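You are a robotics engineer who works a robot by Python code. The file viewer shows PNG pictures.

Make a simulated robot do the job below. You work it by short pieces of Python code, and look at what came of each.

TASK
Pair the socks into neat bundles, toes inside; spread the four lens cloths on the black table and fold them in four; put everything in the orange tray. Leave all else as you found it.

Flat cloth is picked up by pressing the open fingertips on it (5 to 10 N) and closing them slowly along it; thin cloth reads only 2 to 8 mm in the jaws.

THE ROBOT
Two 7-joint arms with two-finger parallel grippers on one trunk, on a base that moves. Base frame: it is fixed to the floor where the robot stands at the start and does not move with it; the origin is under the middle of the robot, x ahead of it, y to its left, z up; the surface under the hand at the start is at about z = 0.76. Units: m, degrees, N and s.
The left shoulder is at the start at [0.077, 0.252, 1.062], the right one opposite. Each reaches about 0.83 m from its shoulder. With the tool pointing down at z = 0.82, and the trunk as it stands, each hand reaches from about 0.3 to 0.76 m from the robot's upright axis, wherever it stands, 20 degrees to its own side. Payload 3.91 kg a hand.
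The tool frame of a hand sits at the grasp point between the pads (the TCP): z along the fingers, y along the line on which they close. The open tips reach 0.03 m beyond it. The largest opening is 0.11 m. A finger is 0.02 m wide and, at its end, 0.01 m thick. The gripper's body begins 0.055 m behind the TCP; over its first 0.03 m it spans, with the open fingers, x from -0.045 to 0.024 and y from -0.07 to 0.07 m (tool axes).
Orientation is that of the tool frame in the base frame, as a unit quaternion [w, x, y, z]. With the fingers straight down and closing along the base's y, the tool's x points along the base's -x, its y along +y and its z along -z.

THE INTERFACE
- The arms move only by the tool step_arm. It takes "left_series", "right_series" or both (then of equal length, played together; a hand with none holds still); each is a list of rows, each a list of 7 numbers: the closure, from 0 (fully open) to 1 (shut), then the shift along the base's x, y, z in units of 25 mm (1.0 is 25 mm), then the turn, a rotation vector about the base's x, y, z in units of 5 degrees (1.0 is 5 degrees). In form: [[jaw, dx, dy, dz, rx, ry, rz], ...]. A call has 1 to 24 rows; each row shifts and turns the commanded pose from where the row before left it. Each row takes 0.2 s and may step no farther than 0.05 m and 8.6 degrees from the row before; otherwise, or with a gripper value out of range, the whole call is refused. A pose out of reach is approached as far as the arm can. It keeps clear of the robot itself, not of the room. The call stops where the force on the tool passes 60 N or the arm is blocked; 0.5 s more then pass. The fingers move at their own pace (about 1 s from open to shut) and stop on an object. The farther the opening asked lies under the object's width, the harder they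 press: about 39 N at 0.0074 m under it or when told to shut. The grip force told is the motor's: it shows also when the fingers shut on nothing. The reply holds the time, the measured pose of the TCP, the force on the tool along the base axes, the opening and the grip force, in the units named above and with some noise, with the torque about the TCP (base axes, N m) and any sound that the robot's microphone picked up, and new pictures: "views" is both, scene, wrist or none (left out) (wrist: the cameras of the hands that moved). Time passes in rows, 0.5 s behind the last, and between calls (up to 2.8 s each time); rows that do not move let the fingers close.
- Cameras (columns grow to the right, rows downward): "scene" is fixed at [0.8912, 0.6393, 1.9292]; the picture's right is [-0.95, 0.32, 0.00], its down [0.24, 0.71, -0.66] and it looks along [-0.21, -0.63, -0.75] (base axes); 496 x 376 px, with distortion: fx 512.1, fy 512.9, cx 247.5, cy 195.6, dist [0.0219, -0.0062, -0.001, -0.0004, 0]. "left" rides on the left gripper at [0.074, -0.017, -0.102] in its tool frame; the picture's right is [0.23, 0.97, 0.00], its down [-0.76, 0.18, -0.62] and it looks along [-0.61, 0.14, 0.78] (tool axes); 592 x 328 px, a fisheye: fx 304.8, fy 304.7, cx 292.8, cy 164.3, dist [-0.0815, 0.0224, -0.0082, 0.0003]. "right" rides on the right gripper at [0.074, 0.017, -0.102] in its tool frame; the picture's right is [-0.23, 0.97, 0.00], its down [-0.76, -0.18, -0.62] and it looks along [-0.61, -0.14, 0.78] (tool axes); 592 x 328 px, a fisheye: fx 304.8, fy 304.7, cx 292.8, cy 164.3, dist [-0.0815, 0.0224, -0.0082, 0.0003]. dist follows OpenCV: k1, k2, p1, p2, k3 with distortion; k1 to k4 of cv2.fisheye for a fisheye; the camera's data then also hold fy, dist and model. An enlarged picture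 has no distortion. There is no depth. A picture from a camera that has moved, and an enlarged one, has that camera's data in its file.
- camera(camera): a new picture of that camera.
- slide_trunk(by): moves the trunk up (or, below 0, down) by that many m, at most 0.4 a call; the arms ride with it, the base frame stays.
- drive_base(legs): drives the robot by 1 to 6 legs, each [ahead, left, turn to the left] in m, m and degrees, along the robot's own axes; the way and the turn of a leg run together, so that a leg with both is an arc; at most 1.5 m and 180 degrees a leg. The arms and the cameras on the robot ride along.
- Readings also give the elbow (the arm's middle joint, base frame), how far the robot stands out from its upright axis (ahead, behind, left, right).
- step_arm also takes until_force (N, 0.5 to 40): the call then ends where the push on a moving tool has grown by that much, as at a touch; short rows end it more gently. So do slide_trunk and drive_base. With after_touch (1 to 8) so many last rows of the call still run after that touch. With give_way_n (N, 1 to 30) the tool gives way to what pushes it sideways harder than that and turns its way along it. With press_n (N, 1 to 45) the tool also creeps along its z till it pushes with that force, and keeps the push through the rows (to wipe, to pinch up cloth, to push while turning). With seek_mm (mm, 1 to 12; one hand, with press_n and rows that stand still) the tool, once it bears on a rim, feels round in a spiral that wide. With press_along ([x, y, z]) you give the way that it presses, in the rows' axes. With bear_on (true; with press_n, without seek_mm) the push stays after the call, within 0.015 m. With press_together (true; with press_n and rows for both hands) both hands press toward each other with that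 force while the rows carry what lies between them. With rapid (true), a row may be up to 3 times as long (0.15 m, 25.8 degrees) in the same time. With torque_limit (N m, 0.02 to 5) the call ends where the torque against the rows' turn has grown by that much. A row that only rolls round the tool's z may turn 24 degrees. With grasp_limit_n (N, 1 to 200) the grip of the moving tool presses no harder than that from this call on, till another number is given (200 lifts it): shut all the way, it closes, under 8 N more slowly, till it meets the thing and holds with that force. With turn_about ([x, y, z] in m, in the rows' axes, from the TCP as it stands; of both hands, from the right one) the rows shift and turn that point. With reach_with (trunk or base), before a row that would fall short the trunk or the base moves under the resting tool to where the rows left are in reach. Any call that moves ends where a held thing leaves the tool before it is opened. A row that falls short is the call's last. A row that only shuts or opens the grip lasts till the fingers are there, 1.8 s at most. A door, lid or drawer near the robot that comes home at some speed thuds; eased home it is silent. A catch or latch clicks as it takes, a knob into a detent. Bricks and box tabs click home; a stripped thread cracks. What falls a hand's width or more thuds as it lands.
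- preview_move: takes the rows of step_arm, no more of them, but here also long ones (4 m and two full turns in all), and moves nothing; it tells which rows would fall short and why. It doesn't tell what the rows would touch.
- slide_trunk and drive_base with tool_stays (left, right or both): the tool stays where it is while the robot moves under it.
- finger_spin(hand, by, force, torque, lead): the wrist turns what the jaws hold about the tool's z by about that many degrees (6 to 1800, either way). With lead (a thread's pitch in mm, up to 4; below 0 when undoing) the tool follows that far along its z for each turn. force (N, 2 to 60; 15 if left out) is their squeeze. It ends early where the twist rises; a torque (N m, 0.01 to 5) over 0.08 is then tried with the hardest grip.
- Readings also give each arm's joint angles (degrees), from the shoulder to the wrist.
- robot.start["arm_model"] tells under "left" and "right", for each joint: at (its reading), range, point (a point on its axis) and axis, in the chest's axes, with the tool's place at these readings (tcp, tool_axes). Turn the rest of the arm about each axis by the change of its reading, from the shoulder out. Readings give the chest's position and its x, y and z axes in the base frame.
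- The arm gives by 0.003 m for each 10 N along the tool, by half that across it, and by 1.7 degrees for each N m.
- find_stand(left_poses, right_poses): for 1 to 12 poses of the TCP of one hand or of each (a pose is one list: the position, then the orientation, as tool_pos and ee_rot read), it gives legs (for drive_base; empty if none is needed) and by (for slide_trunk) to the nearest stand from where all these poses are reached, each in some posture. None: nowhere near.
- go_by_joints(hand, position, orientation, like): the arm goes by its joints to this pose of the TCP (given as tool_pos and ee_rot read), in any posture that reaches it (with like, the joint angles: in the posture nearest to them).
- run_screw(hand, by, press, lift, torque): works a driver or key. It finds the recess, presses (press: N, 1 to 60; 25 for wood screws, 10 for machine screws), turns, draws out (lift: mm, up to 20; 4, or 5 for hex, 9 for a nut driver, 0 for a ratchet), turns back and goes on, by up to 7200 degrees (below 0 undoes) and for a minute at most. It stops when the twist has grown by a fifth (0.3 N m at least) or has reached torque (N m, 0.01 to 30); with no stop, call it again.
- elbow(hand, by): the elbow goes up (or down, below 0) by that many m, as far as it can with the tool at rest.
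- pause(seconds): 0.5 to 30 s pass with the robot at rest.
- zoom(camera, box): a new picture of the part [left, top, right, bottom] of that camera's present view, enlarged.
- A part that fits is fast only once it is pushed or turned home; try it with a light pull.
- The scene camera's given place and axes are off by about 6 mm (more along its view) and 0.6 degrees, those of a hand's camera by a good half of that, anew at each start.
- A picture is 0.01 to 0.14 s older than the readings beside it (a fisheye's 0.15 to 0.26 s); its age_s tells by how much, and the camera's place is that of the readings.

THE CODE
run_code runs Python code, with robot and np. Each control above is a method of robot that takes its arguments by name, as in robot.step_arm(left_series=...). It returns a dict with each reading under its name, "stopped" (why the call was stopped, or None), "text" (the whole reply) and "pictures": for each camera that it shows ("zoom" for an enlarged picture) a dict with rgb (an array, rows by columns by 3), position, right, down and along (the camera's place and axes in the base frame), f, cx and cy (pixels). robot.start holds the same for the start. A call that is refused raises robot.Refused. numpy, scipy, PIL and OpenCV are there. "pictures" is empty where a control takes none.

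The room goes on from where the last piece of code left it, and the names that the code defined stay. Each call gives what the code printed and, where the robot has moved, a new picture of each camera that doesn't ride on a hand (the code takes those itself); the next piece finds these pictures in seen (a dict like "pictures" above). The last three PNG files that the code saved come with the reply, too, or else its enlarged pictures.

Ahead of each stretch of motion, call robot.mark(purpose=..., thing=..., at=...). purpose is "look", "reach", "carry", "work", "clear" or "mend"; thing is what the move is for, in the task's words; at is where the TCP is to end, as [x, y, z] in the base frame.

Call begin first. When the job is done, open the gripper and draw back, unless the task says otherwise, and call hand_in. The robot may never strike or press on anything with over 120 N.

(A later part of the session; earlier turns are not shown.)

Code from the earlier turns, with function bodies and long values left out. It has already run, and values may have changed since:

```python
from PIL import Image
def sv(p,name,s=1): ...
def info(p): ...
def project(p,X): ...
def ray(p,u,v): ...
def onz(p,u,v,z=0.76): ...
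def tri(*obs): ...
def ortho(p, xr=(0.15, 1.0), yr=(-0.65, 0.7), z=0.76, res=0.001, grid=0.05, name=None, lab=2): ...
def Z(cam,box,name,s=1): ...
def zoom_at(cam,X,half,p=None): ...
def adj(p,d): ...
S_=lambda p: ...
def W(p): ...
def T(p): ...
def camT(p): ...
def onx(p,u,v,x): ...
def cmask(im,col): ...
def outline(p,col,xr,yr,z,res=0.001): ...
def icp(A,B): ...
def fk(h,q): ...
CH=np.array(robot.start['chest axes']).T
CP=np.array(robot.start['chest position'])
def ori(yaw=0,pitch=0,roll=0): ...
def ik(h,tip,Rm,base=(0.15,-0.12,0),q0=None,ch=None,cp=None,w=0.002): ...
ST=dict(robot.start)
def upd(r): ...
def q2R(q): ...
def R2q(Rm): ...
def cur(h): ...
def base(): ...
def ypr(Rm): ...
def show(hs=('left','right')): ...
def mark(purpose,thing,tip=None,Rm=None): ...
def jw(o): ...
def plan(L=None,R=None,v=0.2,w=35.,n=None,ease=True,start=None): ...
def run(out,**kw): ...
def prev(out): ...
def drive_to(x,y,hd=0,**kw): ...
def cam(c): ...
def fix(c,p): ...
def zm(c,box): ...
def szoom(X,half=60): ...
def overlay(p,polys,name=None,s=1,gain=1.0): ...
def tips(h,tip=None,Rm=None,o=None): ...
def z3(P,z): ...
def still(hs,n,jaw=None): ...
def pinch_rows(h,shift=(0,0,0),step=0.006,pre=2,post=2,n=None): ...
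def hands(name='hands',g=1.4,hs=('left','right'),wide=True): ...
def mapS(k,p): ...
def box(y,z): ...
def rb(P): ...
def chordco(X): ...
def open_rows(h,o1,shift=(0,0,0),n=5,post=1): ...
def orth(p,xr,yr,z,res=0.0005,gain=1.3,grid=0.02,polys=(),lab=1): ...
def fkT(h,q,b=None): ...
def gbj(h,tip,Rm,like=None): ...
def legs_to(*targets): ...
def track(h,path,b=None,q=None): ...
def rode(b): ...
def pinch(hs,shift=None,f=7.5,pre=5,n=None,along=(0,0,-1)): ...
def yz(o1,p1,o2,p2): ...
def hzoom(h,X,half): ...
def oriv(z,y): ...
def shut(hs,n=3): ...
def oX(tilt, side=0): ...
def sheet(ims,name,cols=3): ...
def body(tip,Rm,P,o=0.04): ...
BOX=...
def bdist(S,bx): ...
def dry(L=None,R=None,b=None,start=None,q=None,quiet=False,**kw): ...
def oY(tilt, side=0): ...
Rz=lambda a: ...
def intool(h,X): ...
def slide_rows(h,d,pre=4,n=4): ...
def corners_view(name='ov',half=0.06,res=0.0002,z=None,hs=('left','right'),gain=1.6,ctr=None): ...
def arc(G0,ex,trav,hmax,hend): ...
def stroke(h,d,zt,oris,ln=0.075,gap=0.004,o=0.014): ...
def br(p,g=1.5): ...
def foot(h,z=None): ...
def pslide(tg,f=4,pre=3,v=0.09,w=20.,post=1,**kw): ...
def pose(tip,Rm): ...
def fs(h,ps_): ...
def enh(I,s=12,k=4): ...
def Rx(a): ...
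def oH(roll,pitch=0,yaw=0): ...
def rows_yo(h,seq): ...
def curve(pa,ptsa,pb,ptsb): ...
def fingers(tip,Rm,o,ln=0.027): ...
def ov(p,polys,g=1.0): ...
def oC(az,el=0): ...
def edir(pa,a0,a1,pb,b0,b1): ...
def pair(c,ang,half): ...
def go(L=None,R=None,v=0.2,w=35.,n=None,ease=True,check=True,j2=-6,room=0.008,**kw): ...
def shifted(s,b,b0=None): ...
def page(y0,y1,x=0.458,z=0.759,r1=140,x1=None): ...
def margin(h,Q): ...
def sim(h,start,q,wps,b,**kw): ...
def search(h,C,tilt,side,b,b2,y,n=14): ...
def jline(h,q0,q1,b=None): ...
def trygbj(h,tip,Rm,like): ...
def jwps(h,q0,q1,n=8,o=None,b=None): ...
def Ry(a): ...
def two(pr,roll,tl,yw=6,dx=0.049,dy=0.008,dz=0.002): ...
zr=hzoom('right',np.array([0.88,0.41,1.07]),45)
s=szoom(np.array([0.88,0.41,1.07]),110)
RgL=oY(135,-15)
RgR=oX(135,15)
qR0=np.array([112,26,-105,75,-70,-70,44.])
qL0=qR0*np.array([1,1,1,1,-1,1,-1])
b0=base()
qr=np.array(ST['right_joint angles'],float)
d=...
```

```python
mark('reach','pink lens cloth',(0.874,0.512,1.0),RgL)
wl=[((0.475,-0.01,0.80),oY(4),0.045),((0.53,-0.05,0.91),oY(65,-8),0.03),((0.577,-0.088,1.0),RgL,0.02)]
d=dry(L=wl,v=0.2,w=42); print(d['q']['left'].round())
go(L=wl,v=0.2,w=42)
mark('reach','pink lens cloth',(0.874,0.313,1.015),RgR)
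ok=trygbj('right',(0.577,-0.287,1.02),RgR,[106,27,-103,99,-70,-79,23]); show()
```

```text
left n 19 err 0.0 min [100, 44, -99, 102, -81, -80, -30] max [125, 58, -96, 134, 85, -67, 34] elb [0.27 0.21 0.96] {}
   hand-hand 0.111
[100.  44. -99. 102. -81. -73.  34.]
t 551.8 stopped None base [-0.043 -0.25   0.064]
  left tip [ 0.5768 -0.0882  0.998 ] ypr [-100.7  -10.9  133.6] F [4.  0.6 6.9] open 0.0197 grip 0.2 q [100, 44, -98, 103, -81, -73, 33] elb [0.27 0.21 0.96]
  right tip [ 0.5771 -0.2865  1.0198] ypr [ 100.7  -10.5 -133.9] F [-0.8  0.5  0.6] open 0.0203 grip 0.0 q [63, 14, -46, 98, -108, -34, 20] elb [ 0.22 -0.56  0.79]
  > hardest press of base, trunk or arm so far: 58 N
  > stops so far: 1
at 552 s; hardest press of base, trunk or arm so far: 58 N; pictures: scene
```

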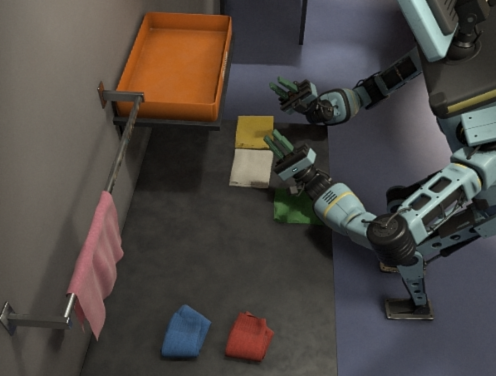

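```python
upd(robot.elbow(hand='right',by=0.18)); show(['right'])
if T(ST['right_elbow'])[2]>0.92:
    drive_to(0.15,0.345,0); show()
    X=np.array([0.88,0.41,1.04])
    pl=cam('left'); pr=cam('right'); s=szoom(X,110)
    sheet([br(pl,1.4),br(pr,1.4),br(s,1.3)],'a',3)
```

```text
t 554.0 stopped None base [-0.043 -0.25   0.064]
  right tip [ 0.577  -0.2867  1.0195] ypr [ 100.9  -10.2 -134.2] F [-0.5  0.1  0.9] open 0.0203 grip 0.1 q [108, 25, -105, 98, -69, -81, 22] elb [ 0.34 -0.62  0.97]
  > hardest press of base, trunk or arm so far: 58 N
  > stops so far: 1
t 568.5 stopped None base [ 0.153  0.346 -0.536]
  left tip [0.7749 0.5049 0.9983] ypr [-101.1  -10.8  133.8] F [4.1 0.5 6.6] open 0.0197 grip 0.0 q [100, 44, -98, 103, -81, -73, 33] elb [0.47 0.81 0.96]
  right tip [0.7738 0.3067 1.0196] ypr [ 100.5  -10.7 -134.2] F [-0.3  0.4  0.9] open 0.0203 grip 0.1 q [108, 25, -105, 98, -69, -80, 22] elb [ 0.53 -0.03  0.97]
  > hardest press of base, trunk or arm so far: 58 N
  > stops so far: 1
at 569 s; hardest press of base, trunk or arm so far: 58 N; pictures: scene, a.png
```

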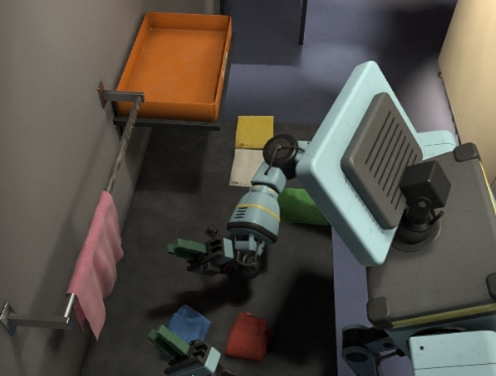

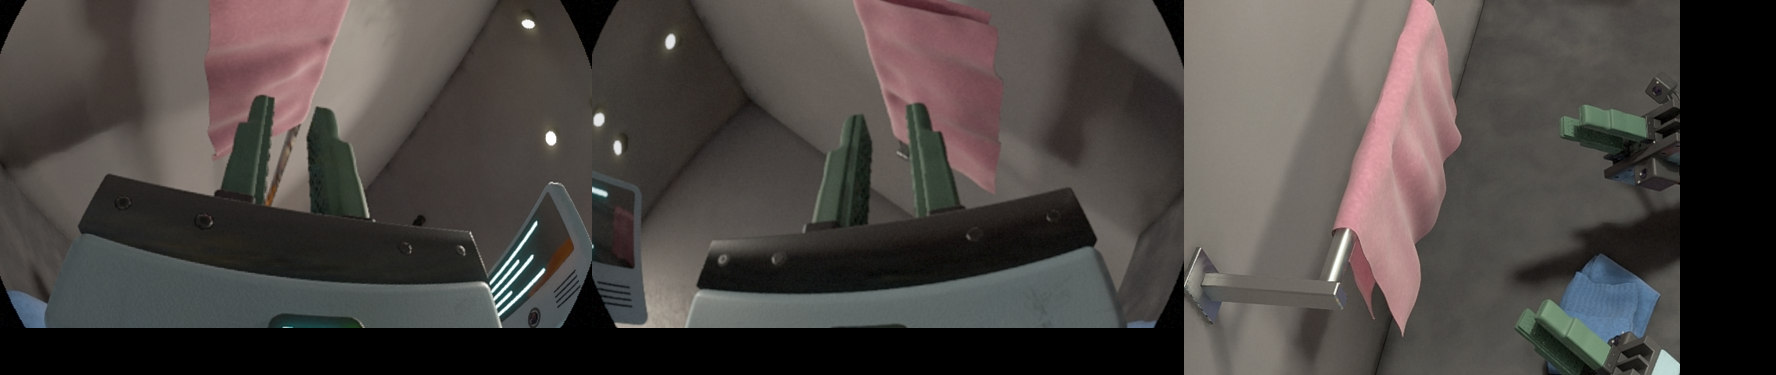

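```python
zl=zm('left',[150,0,350,200]); zr=zm('right',[260,0,460,200]); s=szoom(np.array([0.88,0.42,1.04]),85)
br(zl,1.5).resize((888,888),Image.LANCZOS).save('a.png'); br(zr,1.5).resize((888,888),Image.LANCZOS).save('b.png'); br(s,1.3).resize((1240,940),Image.LANCZOS).save('c.png'); print(s['rgb'].shape,zl['rgb'].shape)
```

```text
(375, 496, 3) (592, 592, 3)
at 569 s; hardest press of base, trunk or arm so far: 58 N; pictures: a.png, b.png, c.png
```

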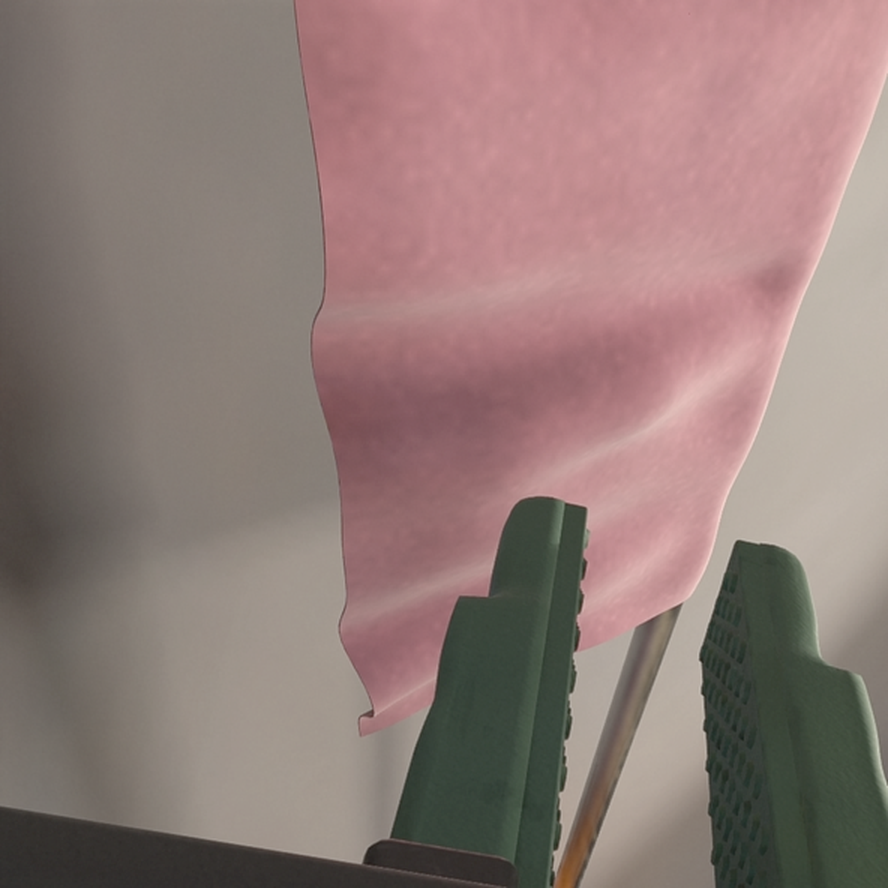

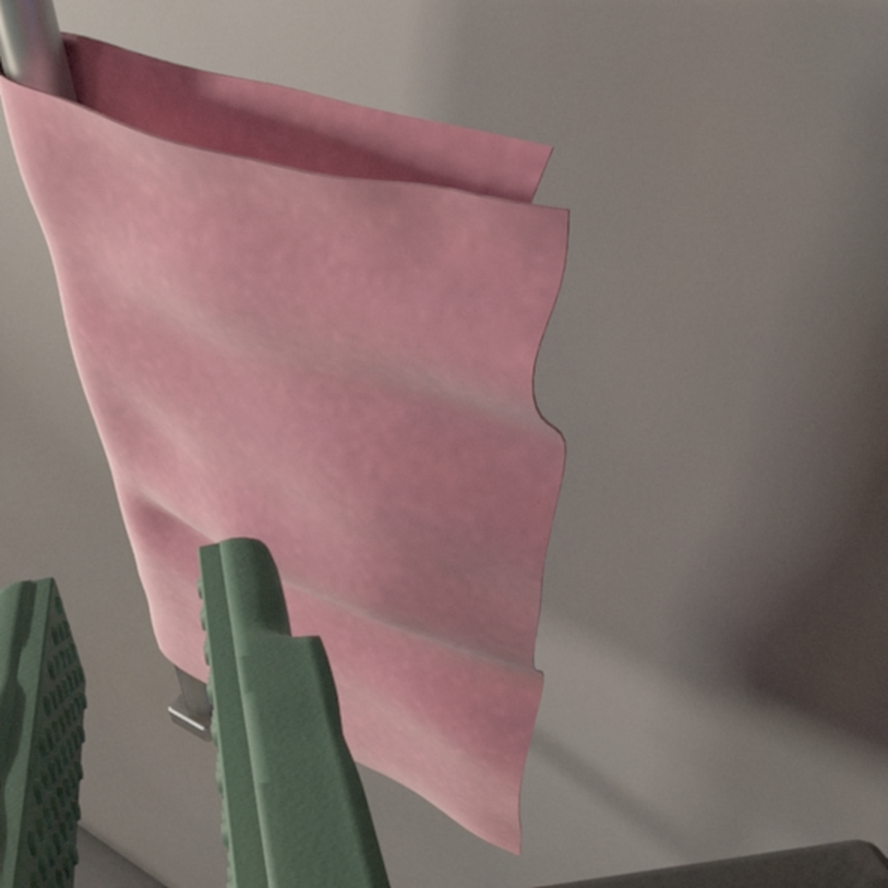

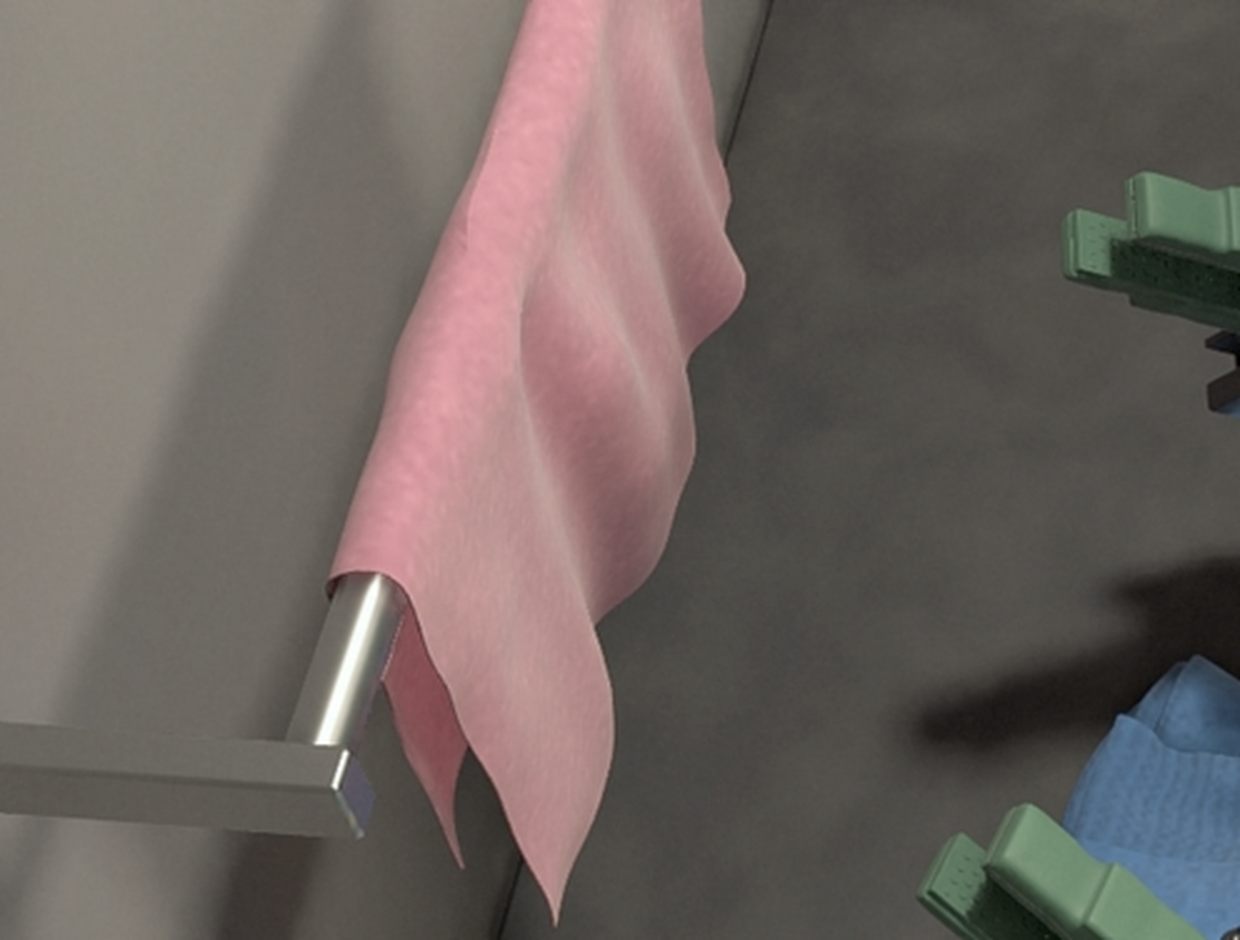

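```python
k=592/888; ks=0.4
print('left front',tri((zr,520*k,854*k),(s,555*ks,926*ks)))
print('right front (hands)',tri((zr,569*k,209*k),(zl,360*k,736*k)))
print('right front (+scene)',tri((zr,569*k,209*k),(s,714*ks,115*ks)),tri((zl,360*k,736*k),(s,714*ks,115*ks)))
# fingertip check in the scene picture
for h in('left','right'):
    tp,Rm=cur(h); print(h,[ (project(s,tp+Rm[:,1]*sg*0.015)/ks).round().tolist() for sg in(-1,1)])
for x in(0.89,0.90,0.91): print('backs',x,onx(zr,553*k,147*k,x).round(3),onx(s,463*ks,868*ks,x).round(3))
print('hem near right',[onx(zr,a*k,b*k,0.876).round(3).tolist() for a,b in((568,240),(555,290),(535,380))])
print('hem near left',[onz(s,a*ks,b*ks,1.008).round(3).tolist() for a,b in((555,926),(570,870),(600,805),(613,720))])
```

```text
left front (array([0.8811, 0.5282, 0.9985]), [0.0056, 0.0056])
right front (hands) (array([0.8903, 0.3098, 1.0208]), [0.0055, 0.0055])
right front (+scene) (array([0.8866, 0.296 , 1.0191]), [0.0112, 0.0112]) (array([0.8913, 0.2939, 1.0311]), [0.0053, 0.0053])
left [[924.0, 874.0], [992.0, 844.0]]
right [[1116.0, 187.0], [1053.0, 224.0]]
backs 0.89 [0.89  0.297 1.019] [0.89  0.536 1.038]
backs 0.9 [0.9   0.303 1.024] [0.9   0.524 1.011]
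backs 0.91 [0.91  0.308 1.029] [0.91  0.512 0.984]
hem near right [[0.876, 0.305, 1.008], [0.876, 0.314, 1.009], [0.876, 0.334, 1.011]]
hem near left [[0.873, 0.536, 1.008], [0.873, 0.521, 1.008], [0.87, 0.502, 1.008], [0.873, 0.477, 1.008]]
at 569 s; hardest press of base, trunk or arm so far: 58 N; pictures: none, as the robot has not moved
```

```python
zl0=zm('left',[130,0,330,200]); zr0=zr
pl0=cam('left')
go(L=[((0.838,0.512,0.985),RgL)],R=[((0.843,0.318,1.003),RgR)],v=0.1); show()
zl=hzoom('left',np.array([0.87,0.52,1.0]),80); zr=hzoom('right',np.array([0.875,0.31,1.02]),80); s=szoom(np.array([0.87,0.44,1.0]),90)
FL=fingers(*cur('left'),0.02); FR=fingers(*cur('right'),0.02)
ov(zl,FL,1.5).resize((888,888),Image.LANCZOS).save('a.png'); ov(zr,FR,1.5).resize((888,888),Image.LANCZOS).save('b.png'); ov(s,FL+FR,1.3).resize((1240,940),Image.LANCZOS).save('c.png')
```

```text
t 570.7 stopped None base [ 0.153  0.346 -0.536]
  left tip [0.8376 0.5117 0.9878] ypr [-100.6  -10.8  134.2] F [4.  0.4 6.8] open 0.0197 grip 0.0 q [100, 38, -96, 86, -83, -70, 44] elb [0.49 0.78 0.95]
  right tip [0.8423 0.3176 1.0039] ypr [ 100.7  -10.5 -133.8] F [-0.2  0.2  0.6] open 0.0203 grip 0.1 q [107, 18, -104, 79, -70, -75, 34] elb [0.54 0.02 0.97]
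  > left joints allow a turn about the tool's z of: [220.0, -120.0]
  > right joints allow a turn about the tool's z of: [140.0, -220.0]
  > the left forearm leant on something, up to 13 N
  > hardest press of base, trunk or arm so far: 58 N
  > stops so far: 1
at 571 s; hardest press of base, trunk or arm so far: 58 N; pictures: scene, a.png, b.png, c.png
```

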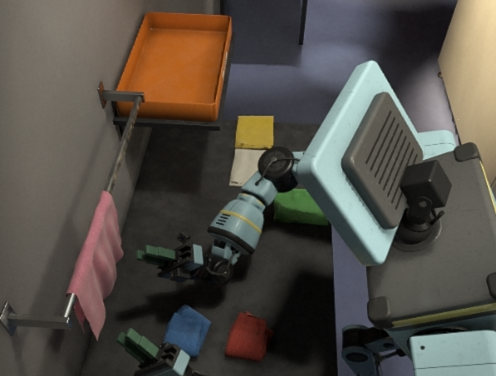

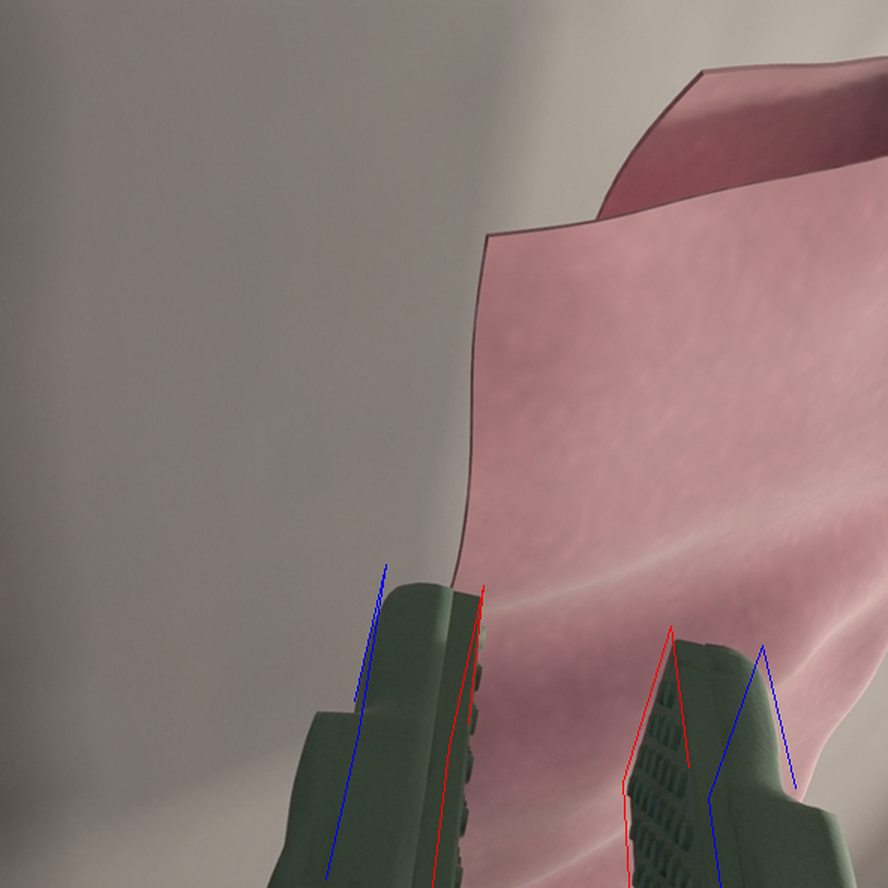

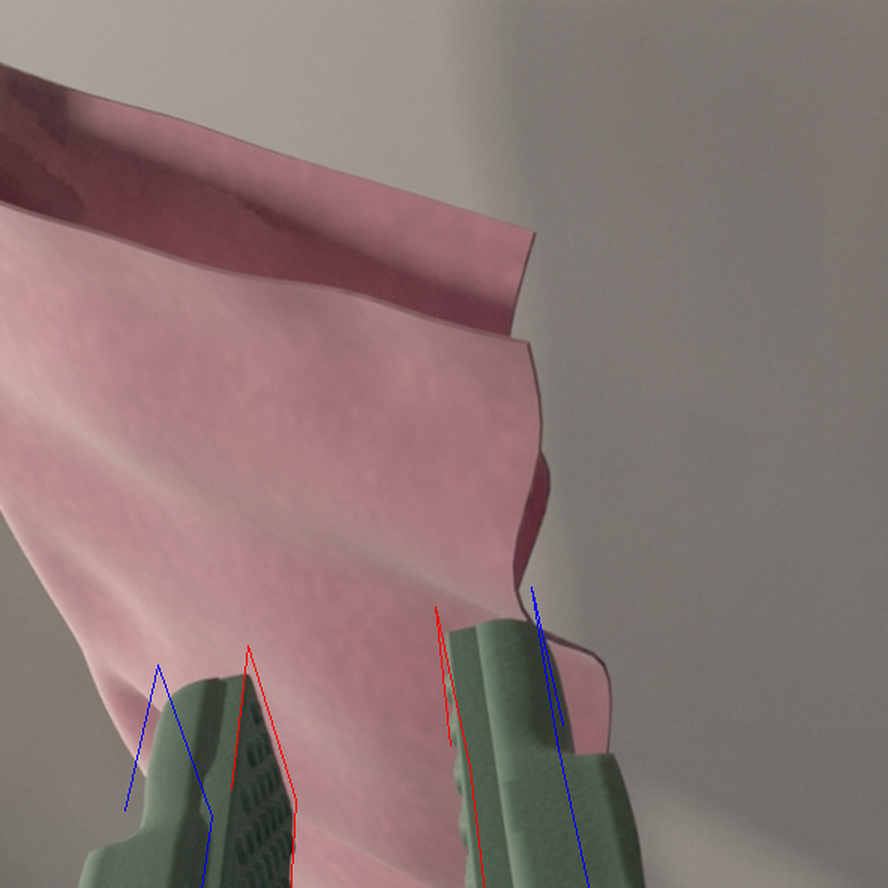

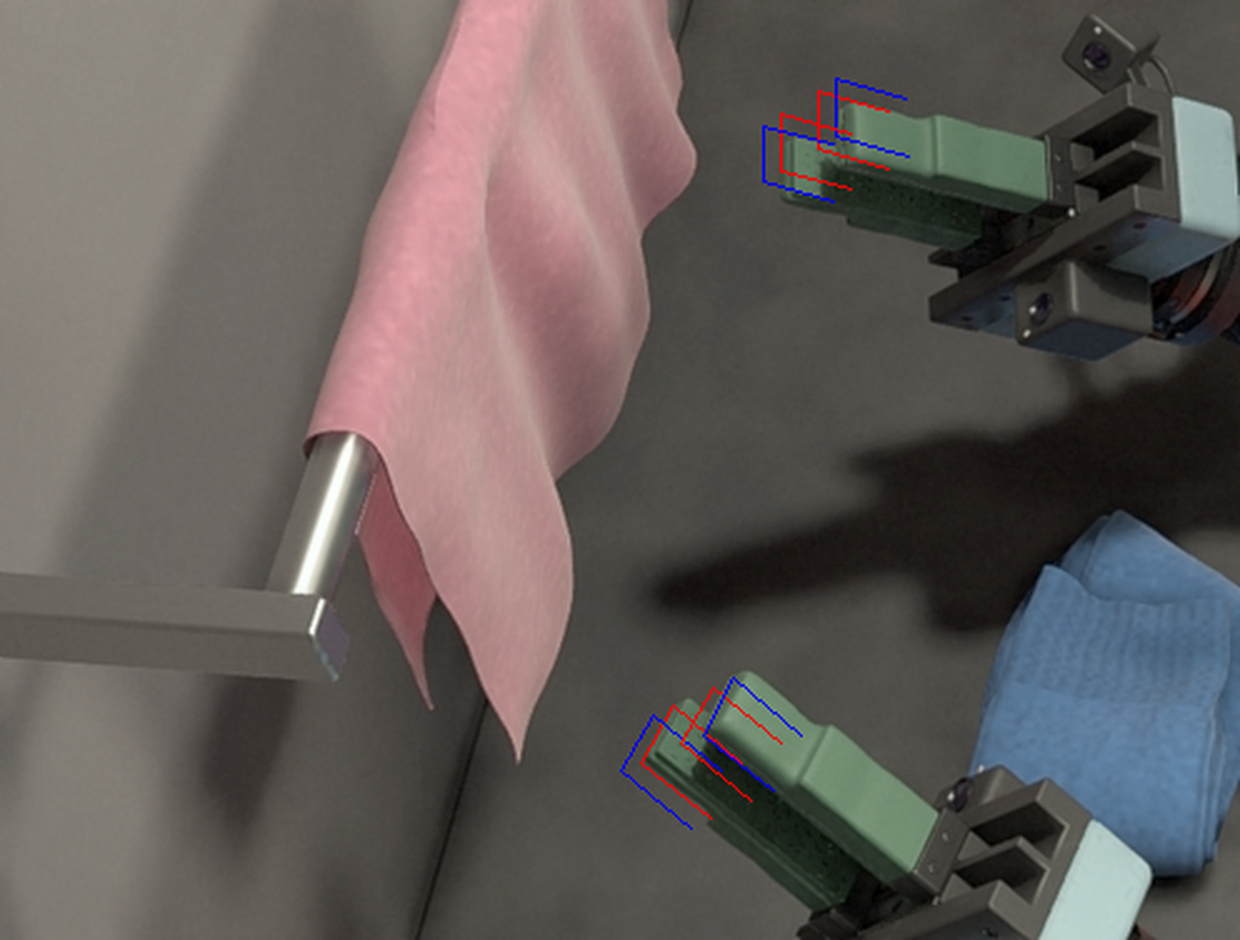

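```python
pl=cam('left'); pr=cam('right'); ps=cam('scene')
q=np.array(ST['left_joint angles'],float); b=base()
p_,Rq_,pts,_=fk('left',q); P=(pts@CH.T+CP)@Rz(b[2]).T+np.array([b[0],b[1],0]); print(P.round(3))
print(BOX)
zs=zm('scene',[100,276,300,376])
sheet([br(pl,1.6).resize((1184,656)),br(pr,1.6).resize((1184,656))],'a',1); br(zs,1.5).resize((1240,620)).save('b.png')
print(ST['text'])
```

```text
[[0.232 0.528 1.062]
 [0.232 0.598 1.062]
 [0.306 0.659 1.033]
 [0.492 0.777 0.954]
 [0.569 0.724 0.911]
 [0.688 0.568 0.839]
 [0.725 0.554 0.877]]
{'shelf': ((0.7, -0.467, 1.044), (0.98, -0.033, 1.121)), 'wall': ((0.98, -2, 0), (2, 2, 3)), 'table': ((0.385, -0.4, 0.7), (0.98, 0.58, 0.762)), 'rail': ((0.875, 0.0, 1.15), (0.98, 0.57, 1.175))}
time: 570.7
left_tool_pos: [0.9567, 0.1495, 0.9673]
left_ee_rot: [0.793, 0.383, 0.105, 0.462]
left_wrist_force: [3.8, -1.2, 6.8]
left_wrist_torque: [0.37, 0.14, -0.19]
left_opening: 0.0197
left_grasp_force: 0.0
left_joint angles: [100.0, 38.2, -95.9, 86.3, -83.1, -69.8, 43.6]
left_elbow: [0.7621, 0.517, 0.9522]
right_tool_pos: [0.8771, -0.0445, 0.9835]
right_ee_rot: [-0.543, 0.309, -0.253, 0.739]
right_wrist_force: [-0.1, 0.3, 0.6]
right_wrist_torque: [0.04, 0.08, -0.01]
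right_opening: 0.0203
right_grasp_force: 0.1
right_joint angles: [106.9, 17.9, -103.7, 78.6, -70.0, -75.2, 33.6]
right_elbow: [0.503, -0.201, 0.9669]
left joints allow a turn about the tool's z of: [220.0, -120.0]
right joints allow a turn about the tool's z of: [140.0, -220.0]
the left forearm leant on something, up to 13 N
trunk travel left (down, up): [-0.324, 0.191]
robot x, y, heading: [0.2787, 0.2562, -24.1]
stands out: [0.7, 0.31, 0.5, 0.4]
chest position: [0.3343, 0.2308, 1.0714]
chest axes: [[0.773, -0.3423, -0.5342], [0.4051, 0.9143, 0.0004], [0.4883, -0.2168, 0.8453]]
hardest press of base, trunk or arm so far: 58 N
stops so far: 1
at 571 s; hardest press of base, trunk or arm so far: 58 N; pictures: a.png, b.png
```

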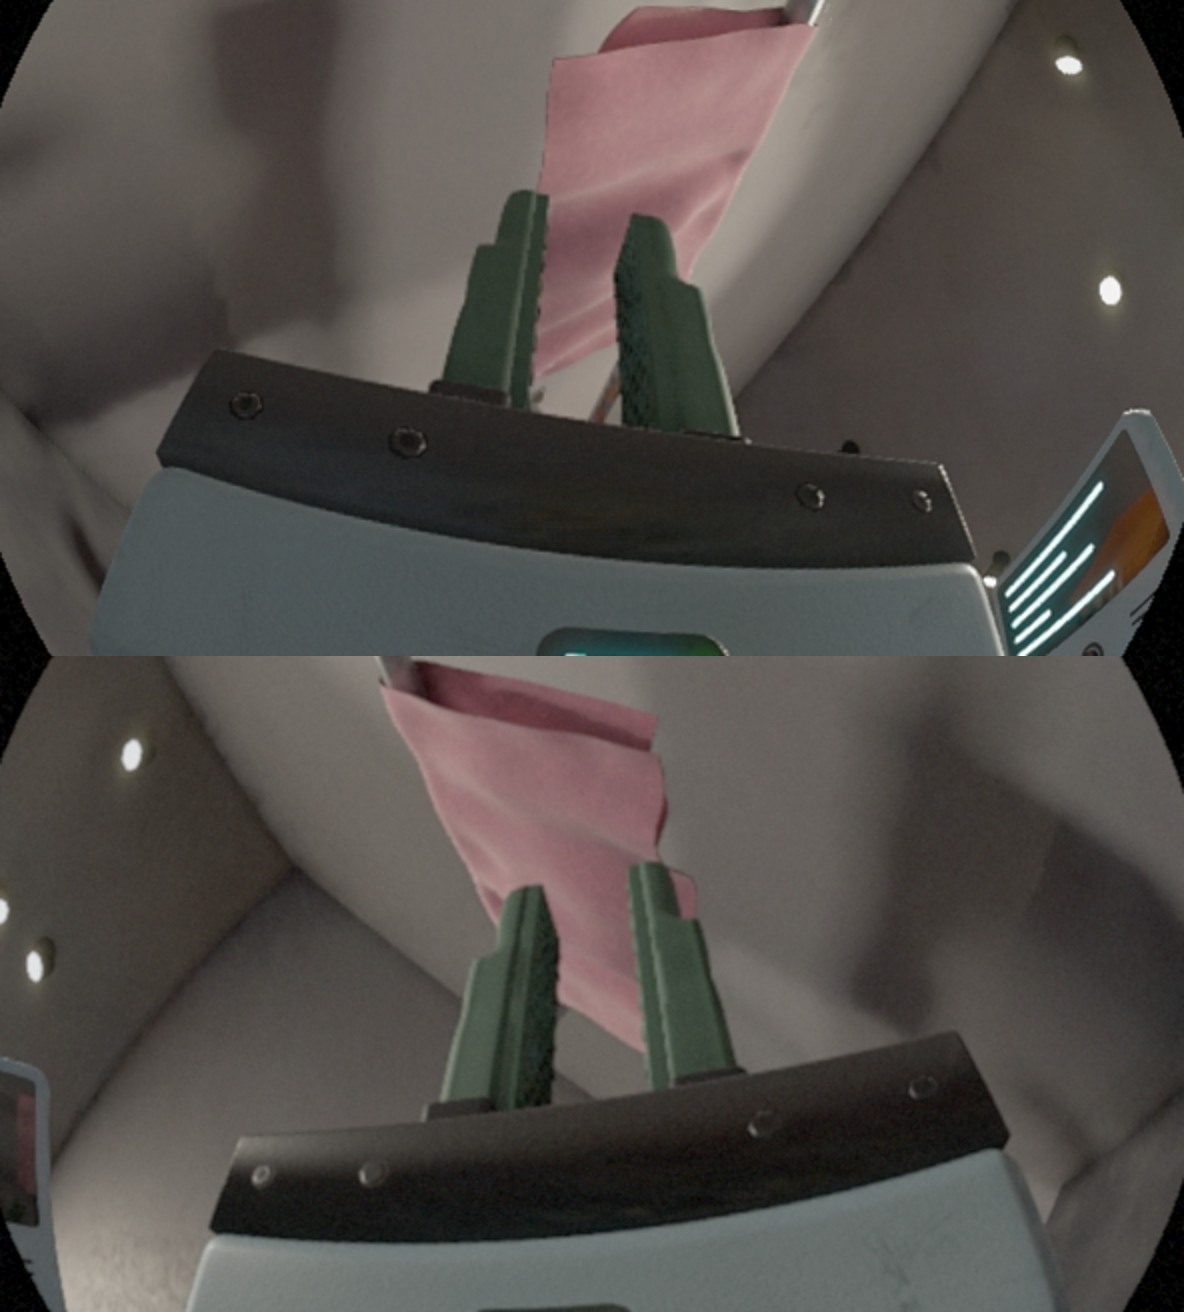

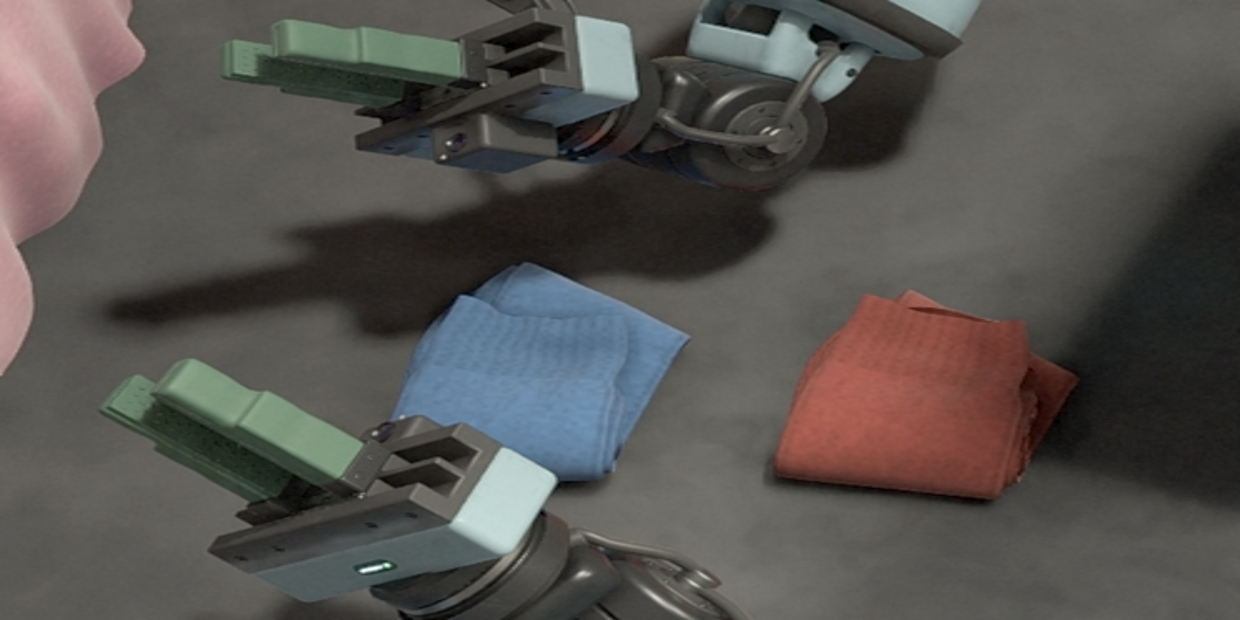

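```python
print('left',tri((zl,487*k,236*k),(s,502*ks,774*ks)))
print('left back',tri((zl,702*k,71*k),(s,(431-17)*ks,(710+10)*ks)))
print('right',tri((zr,528*k,343*k),(zr0,569*k,209*k)))
print('right back',tri((zr,535*k,233*k),(zr0,553*k,147*k)))
s3=szoom(np.array([0.88,0.32,1.03]),45); FR=fingers(*cur('right'),0.02)
ov(s3,FR+[(np.array([onx(zr,528*k,343*k,x) for x in(0.87,0.88,0.89,0.90)]),(0,255,255))]+[(onx(zr,528*k,343*k,x),(0,255,255)) for x in(0.87,0.88,0.89)],1.3).resize((1240,940),Image.LANCZOS).save('a.png')
print([onx(zr,528*k,343*k,x).round(4).tolist() for x in(0.87,0.88,0.89)])
```

```text
left (array([0.8772, 0.5379, 1.0047]), [0.0005, 0.0005])
left back (array([0.8894, 0.5439, 1.0488]), [0.0007, 0.0007])
right (array([0.8884, 0.3058, 1.0143]), [0.001, 0.001])
right back (array([0.9075, 0.3058, 1.0277]), [0.001, 0.001])
[[0.87, 0.2892, 0.9983], [0.88, 0.2977, 1.0071], [0.89, 0.3062, 1.0159]]
at 571 s; hardest press of base, trunk or arm so far: 58 N; pictures: a.png
```

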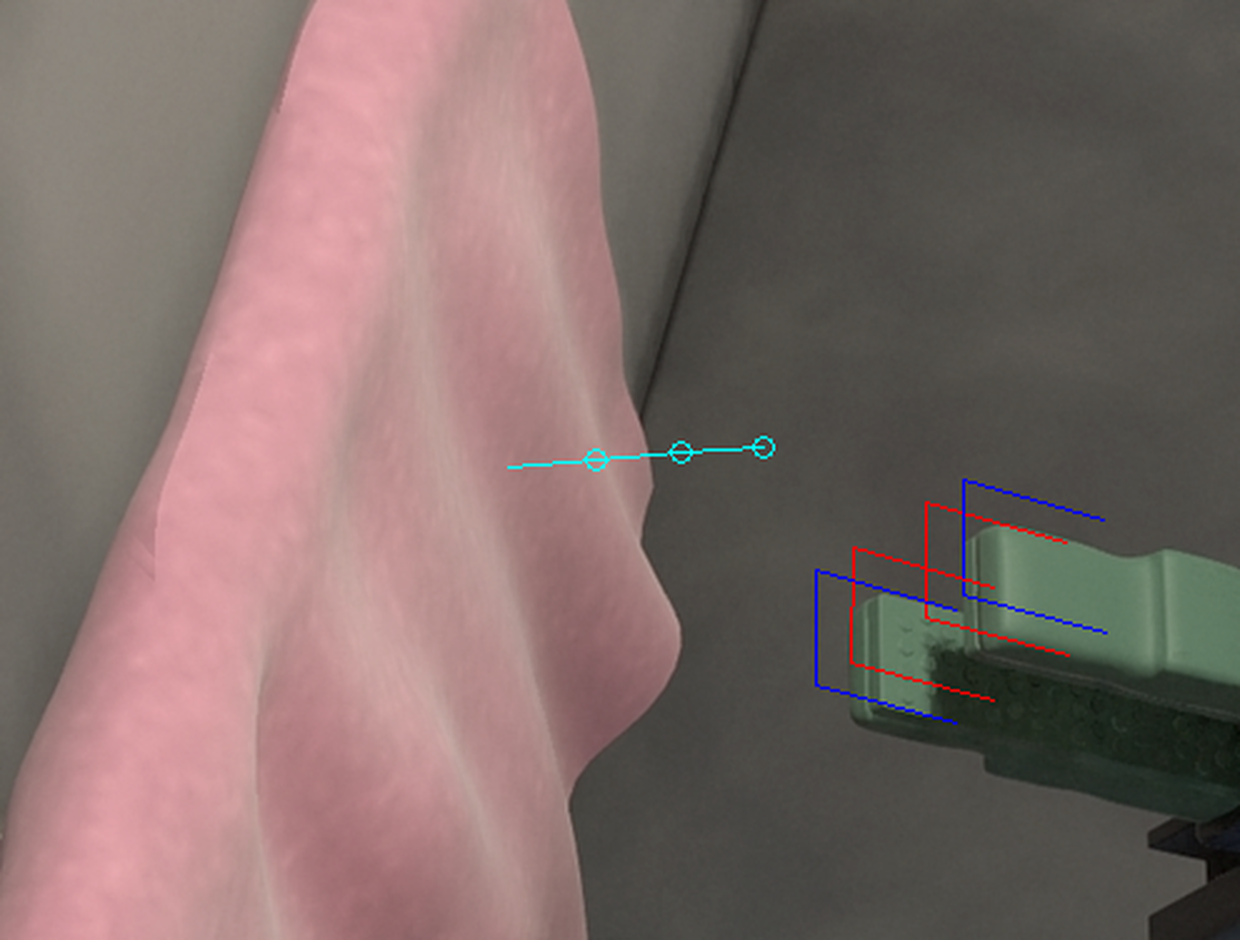

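```python
RgL=oY(127,-15)
mark('reach','pink lens cloth',(0.883,0.523,1.02),RgL)
go(L=[((0.855,0.52,1.0),oY(128,-15)),((0.877,0.523,1.002),RgL),((0.883,0.523,1.02),RgL)],R=[((0.862,0.32,1.007),RgR),((0.883,0.32,1.009),RgR),((0.889,0.32,1.027),RgR)],v=0.045); show()
zl=hzoom('left',cur('left')[0],70); zr=hzoom('right',cur('right')[0],70); s=szoom(np.array([0.87,0.42,1.02]),90)
sheet([br(zl,1.5),br(zr,1.5),br(s,1.3).resize((783,592))],'a',3)
```

```text
t 573.6 stopped None base [ 0.153  0.346 -0.536]
  left tip [0.8829 0.5228 1.0173] ypr [-102.1   -8.7  125.8] F [4.1 0.7 6.9] open 0.0197 grip 0.0 q [105, 39, -94, 86, -73, -58, 44] elb [0.5  0.78 0.98]
  right tip [0.8896 0.3193 1.0265] ypr [ 100.8  -10.3 -133.9] F [-0.4 -0.2  0.9] open 0.0203 grip 0.2 q [110, 14, -103, 67, -69, -70, 41] elb [0.55 0.04 0.98]
  > left joints allow a turn about the tool's z of: [230.0, -130.0]
  > right joints allow a turn about the tool's z of: [130.0, -230.0]
  > the left forearm leant on something, up to 13 N
  > hardest press of base, trunk or arm so far: 58 N
  > stops so far: 1
at 574 s; hardest press of base, trunk or arm so far: 58 N; pictures: scene, a.png
```

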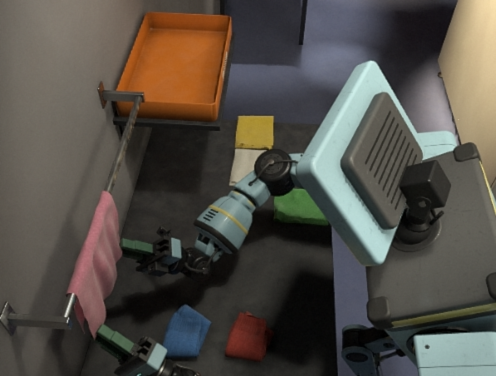

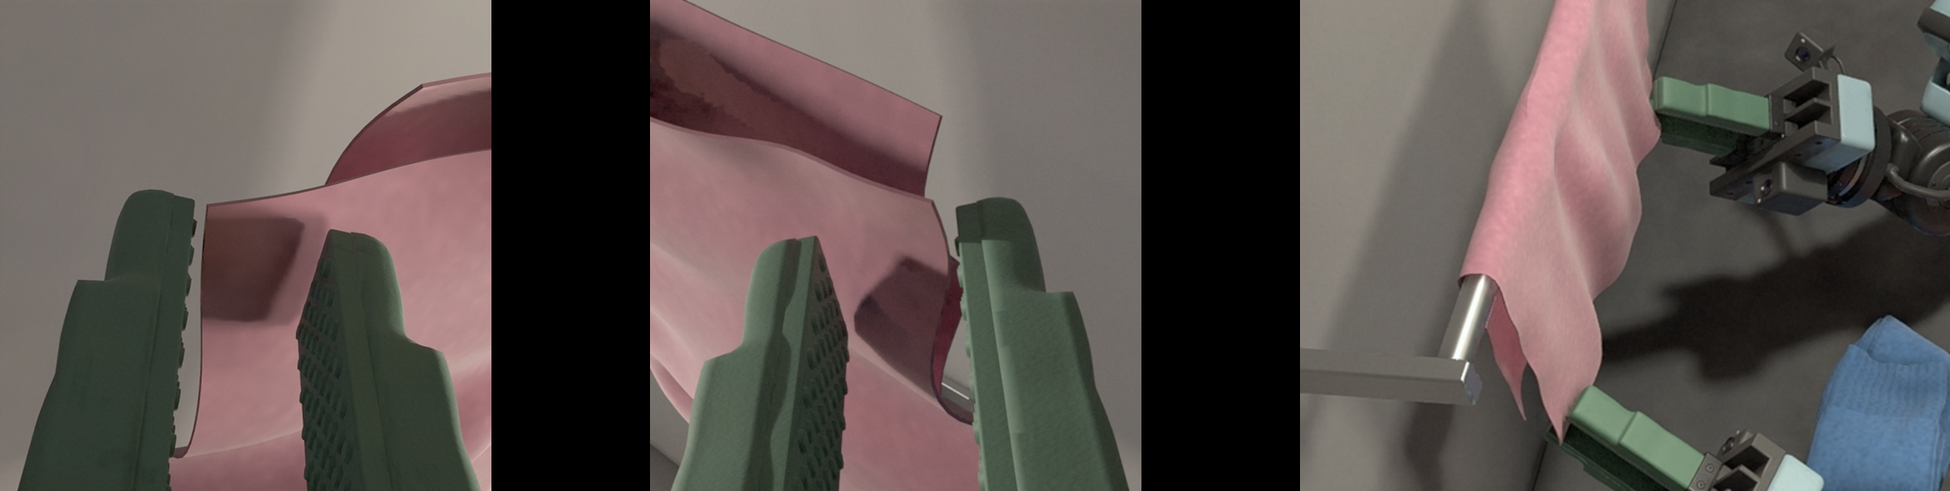

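```python
k2=592/491
cl=tri((zl,208*k2,205*k2),(s,(1562-1300)*496/650-17*ks,443*496/650+10*ks)); cr=tri((zr,(932-650)*k2,200*k2),(zr0,569*k,209*k)); print(cl,cr)
for h,c in(('left',cl[0]),('right',cr[0])):
    tp,Rm=cur(h); print(h,(Rm.T@(c-tp)).round(4),Rm[:,1].round(2),Rm[:,0].round(2))
```

```text
(array([0.8833, 0.5364, 1.0075]), [0.0008, 0.0008]) (array([0.8933, 0.3081, 1.0177]), [0.0022, 0.0022])
left [ 0.0118 -0.008  -0.0089] [-0.6  0.   0.8] [0.21 0.97 0.15]
right [ 0.01    0.0087 -0.0064] [ 0.71  0.   -0.71] [ 0.18 -0.97  0.18]
at 574 s; hardest press of base, trunk or arm so far: 58 N; pictures: none, as the robot has not moved
```

```python
out={}
for h,dv in(('left',np.array([0.009,0,0.004])),('right',np.array([0.009,0,0.004]))):
    tp=cur(h)[0].copy(); out[h]=rows_yo(h,[(tp+dv*0.5,0.02),(tp+dv,0.02),(tp+dv,0.012),(tp+dv,0.0),(tp+dv,0.0),(tp+dv,0.0)])
run(out); show()
zl=hzoom('left',cur('left')[0],70); zr=hzoom('right',cur('right')[0],70); s=szoom(np.array([0.87,0.42,1.02]),90)
sheet([br(zl,1.5),br(zr,1.5),br(s,1.3).resize((783,592))],'a',3)
```

```text
t 580.4 stopped None base [ 0.153  0.346 -0.536]
  left tip [0.8923 0.5231 1.0217] ypr [-102.1   -8.7  125.8] F [4.  0.6 6.9] open 0.0016 grip 39.0 q [107, 38, -95, 84, -73, -58, 45] elb [0.5  0.78 0.98]
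  right tip [0.899  0.3196 1.0305] ypr [ 100.7  -10.4 -134. ] F [-0.8  0.1  0.6] open 0.0022 grip 6.4 q [110, 12, -103, 64, -69, -69, 42] elb [0.55 0.05 0.98]
  > left joints allow a turn about the tool's z of: [230.0, -130.0]
  > right joints allow a turn about the tool's z of: [130.0, -230.0]
  > hardest press of base, trunk or arm so far: 58 N
  > stops so far: 1
at 580 s; hardest press of base, trunk or arm so far: 58 N; pictures: scene, a.png
```

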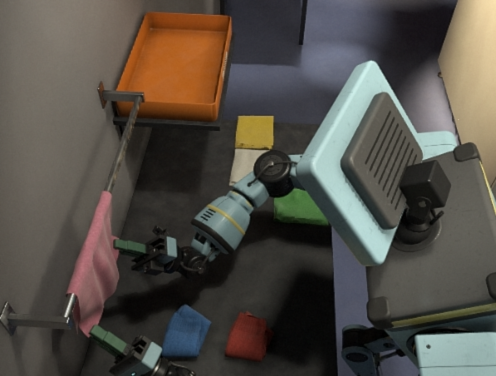

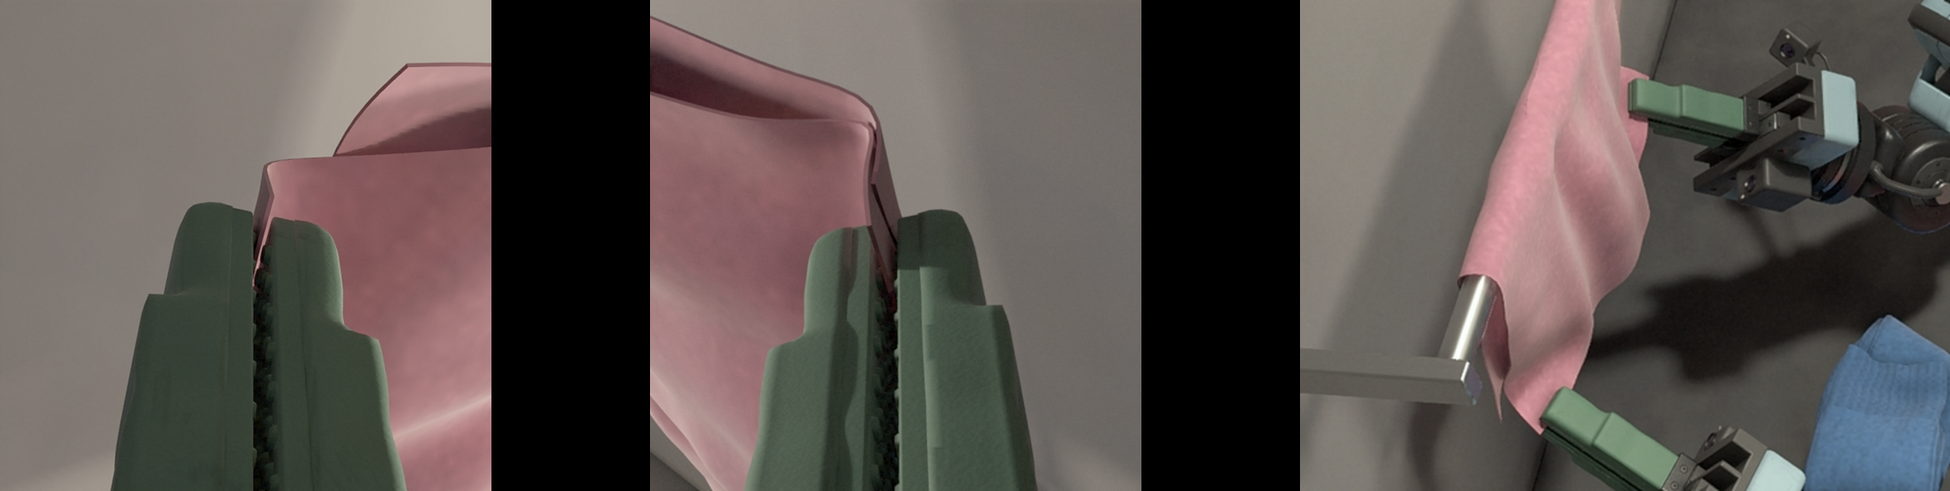

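```python
mark('mend','pink lens cloth',(0.886,0.32,1.026),RgR)
tp=cur('right')[0].copy(); t1=np.array([0.886,0.32,1.025])
run({'right':rows_yo('right',[(tp,0.018),(tp,0.018),(tp+(t1-tp)*0.3,0.018),(tp+(t1-tp)*0.7,0.018),(t1,0.018),(t1,0.018)])}); show(['right'])
zr=hzoom('right',cur('right')[0],70); s=szoom(np.array([0.88,0.32,1.03]),45)
sheet([br(zr,1.5),br(s,1.3).resize((783,592))],'a',2)
```

```text
t 582.0 stopped None base [ 0.153  0.346 -0.536]
  right tip [0.8855 0.3198 1.0242] ypr [ 100.6  -10.4 -133.9] F [-0.1 -0.2  0.6] open 0.0181 grip 0.1 q [109, 14, -103, 68, -69, -70, 40] elb [0.55 0.04 0.98]
  > right joints allow a turn about the tool's z of: [130.0, -230.0]
  > hardest press of base, trunk or arm so far: 58 N
  > stops so far: 1
at 582 s; hardest press of base, trunk or arm so far: 58 N; pictures: scene, a.png
```

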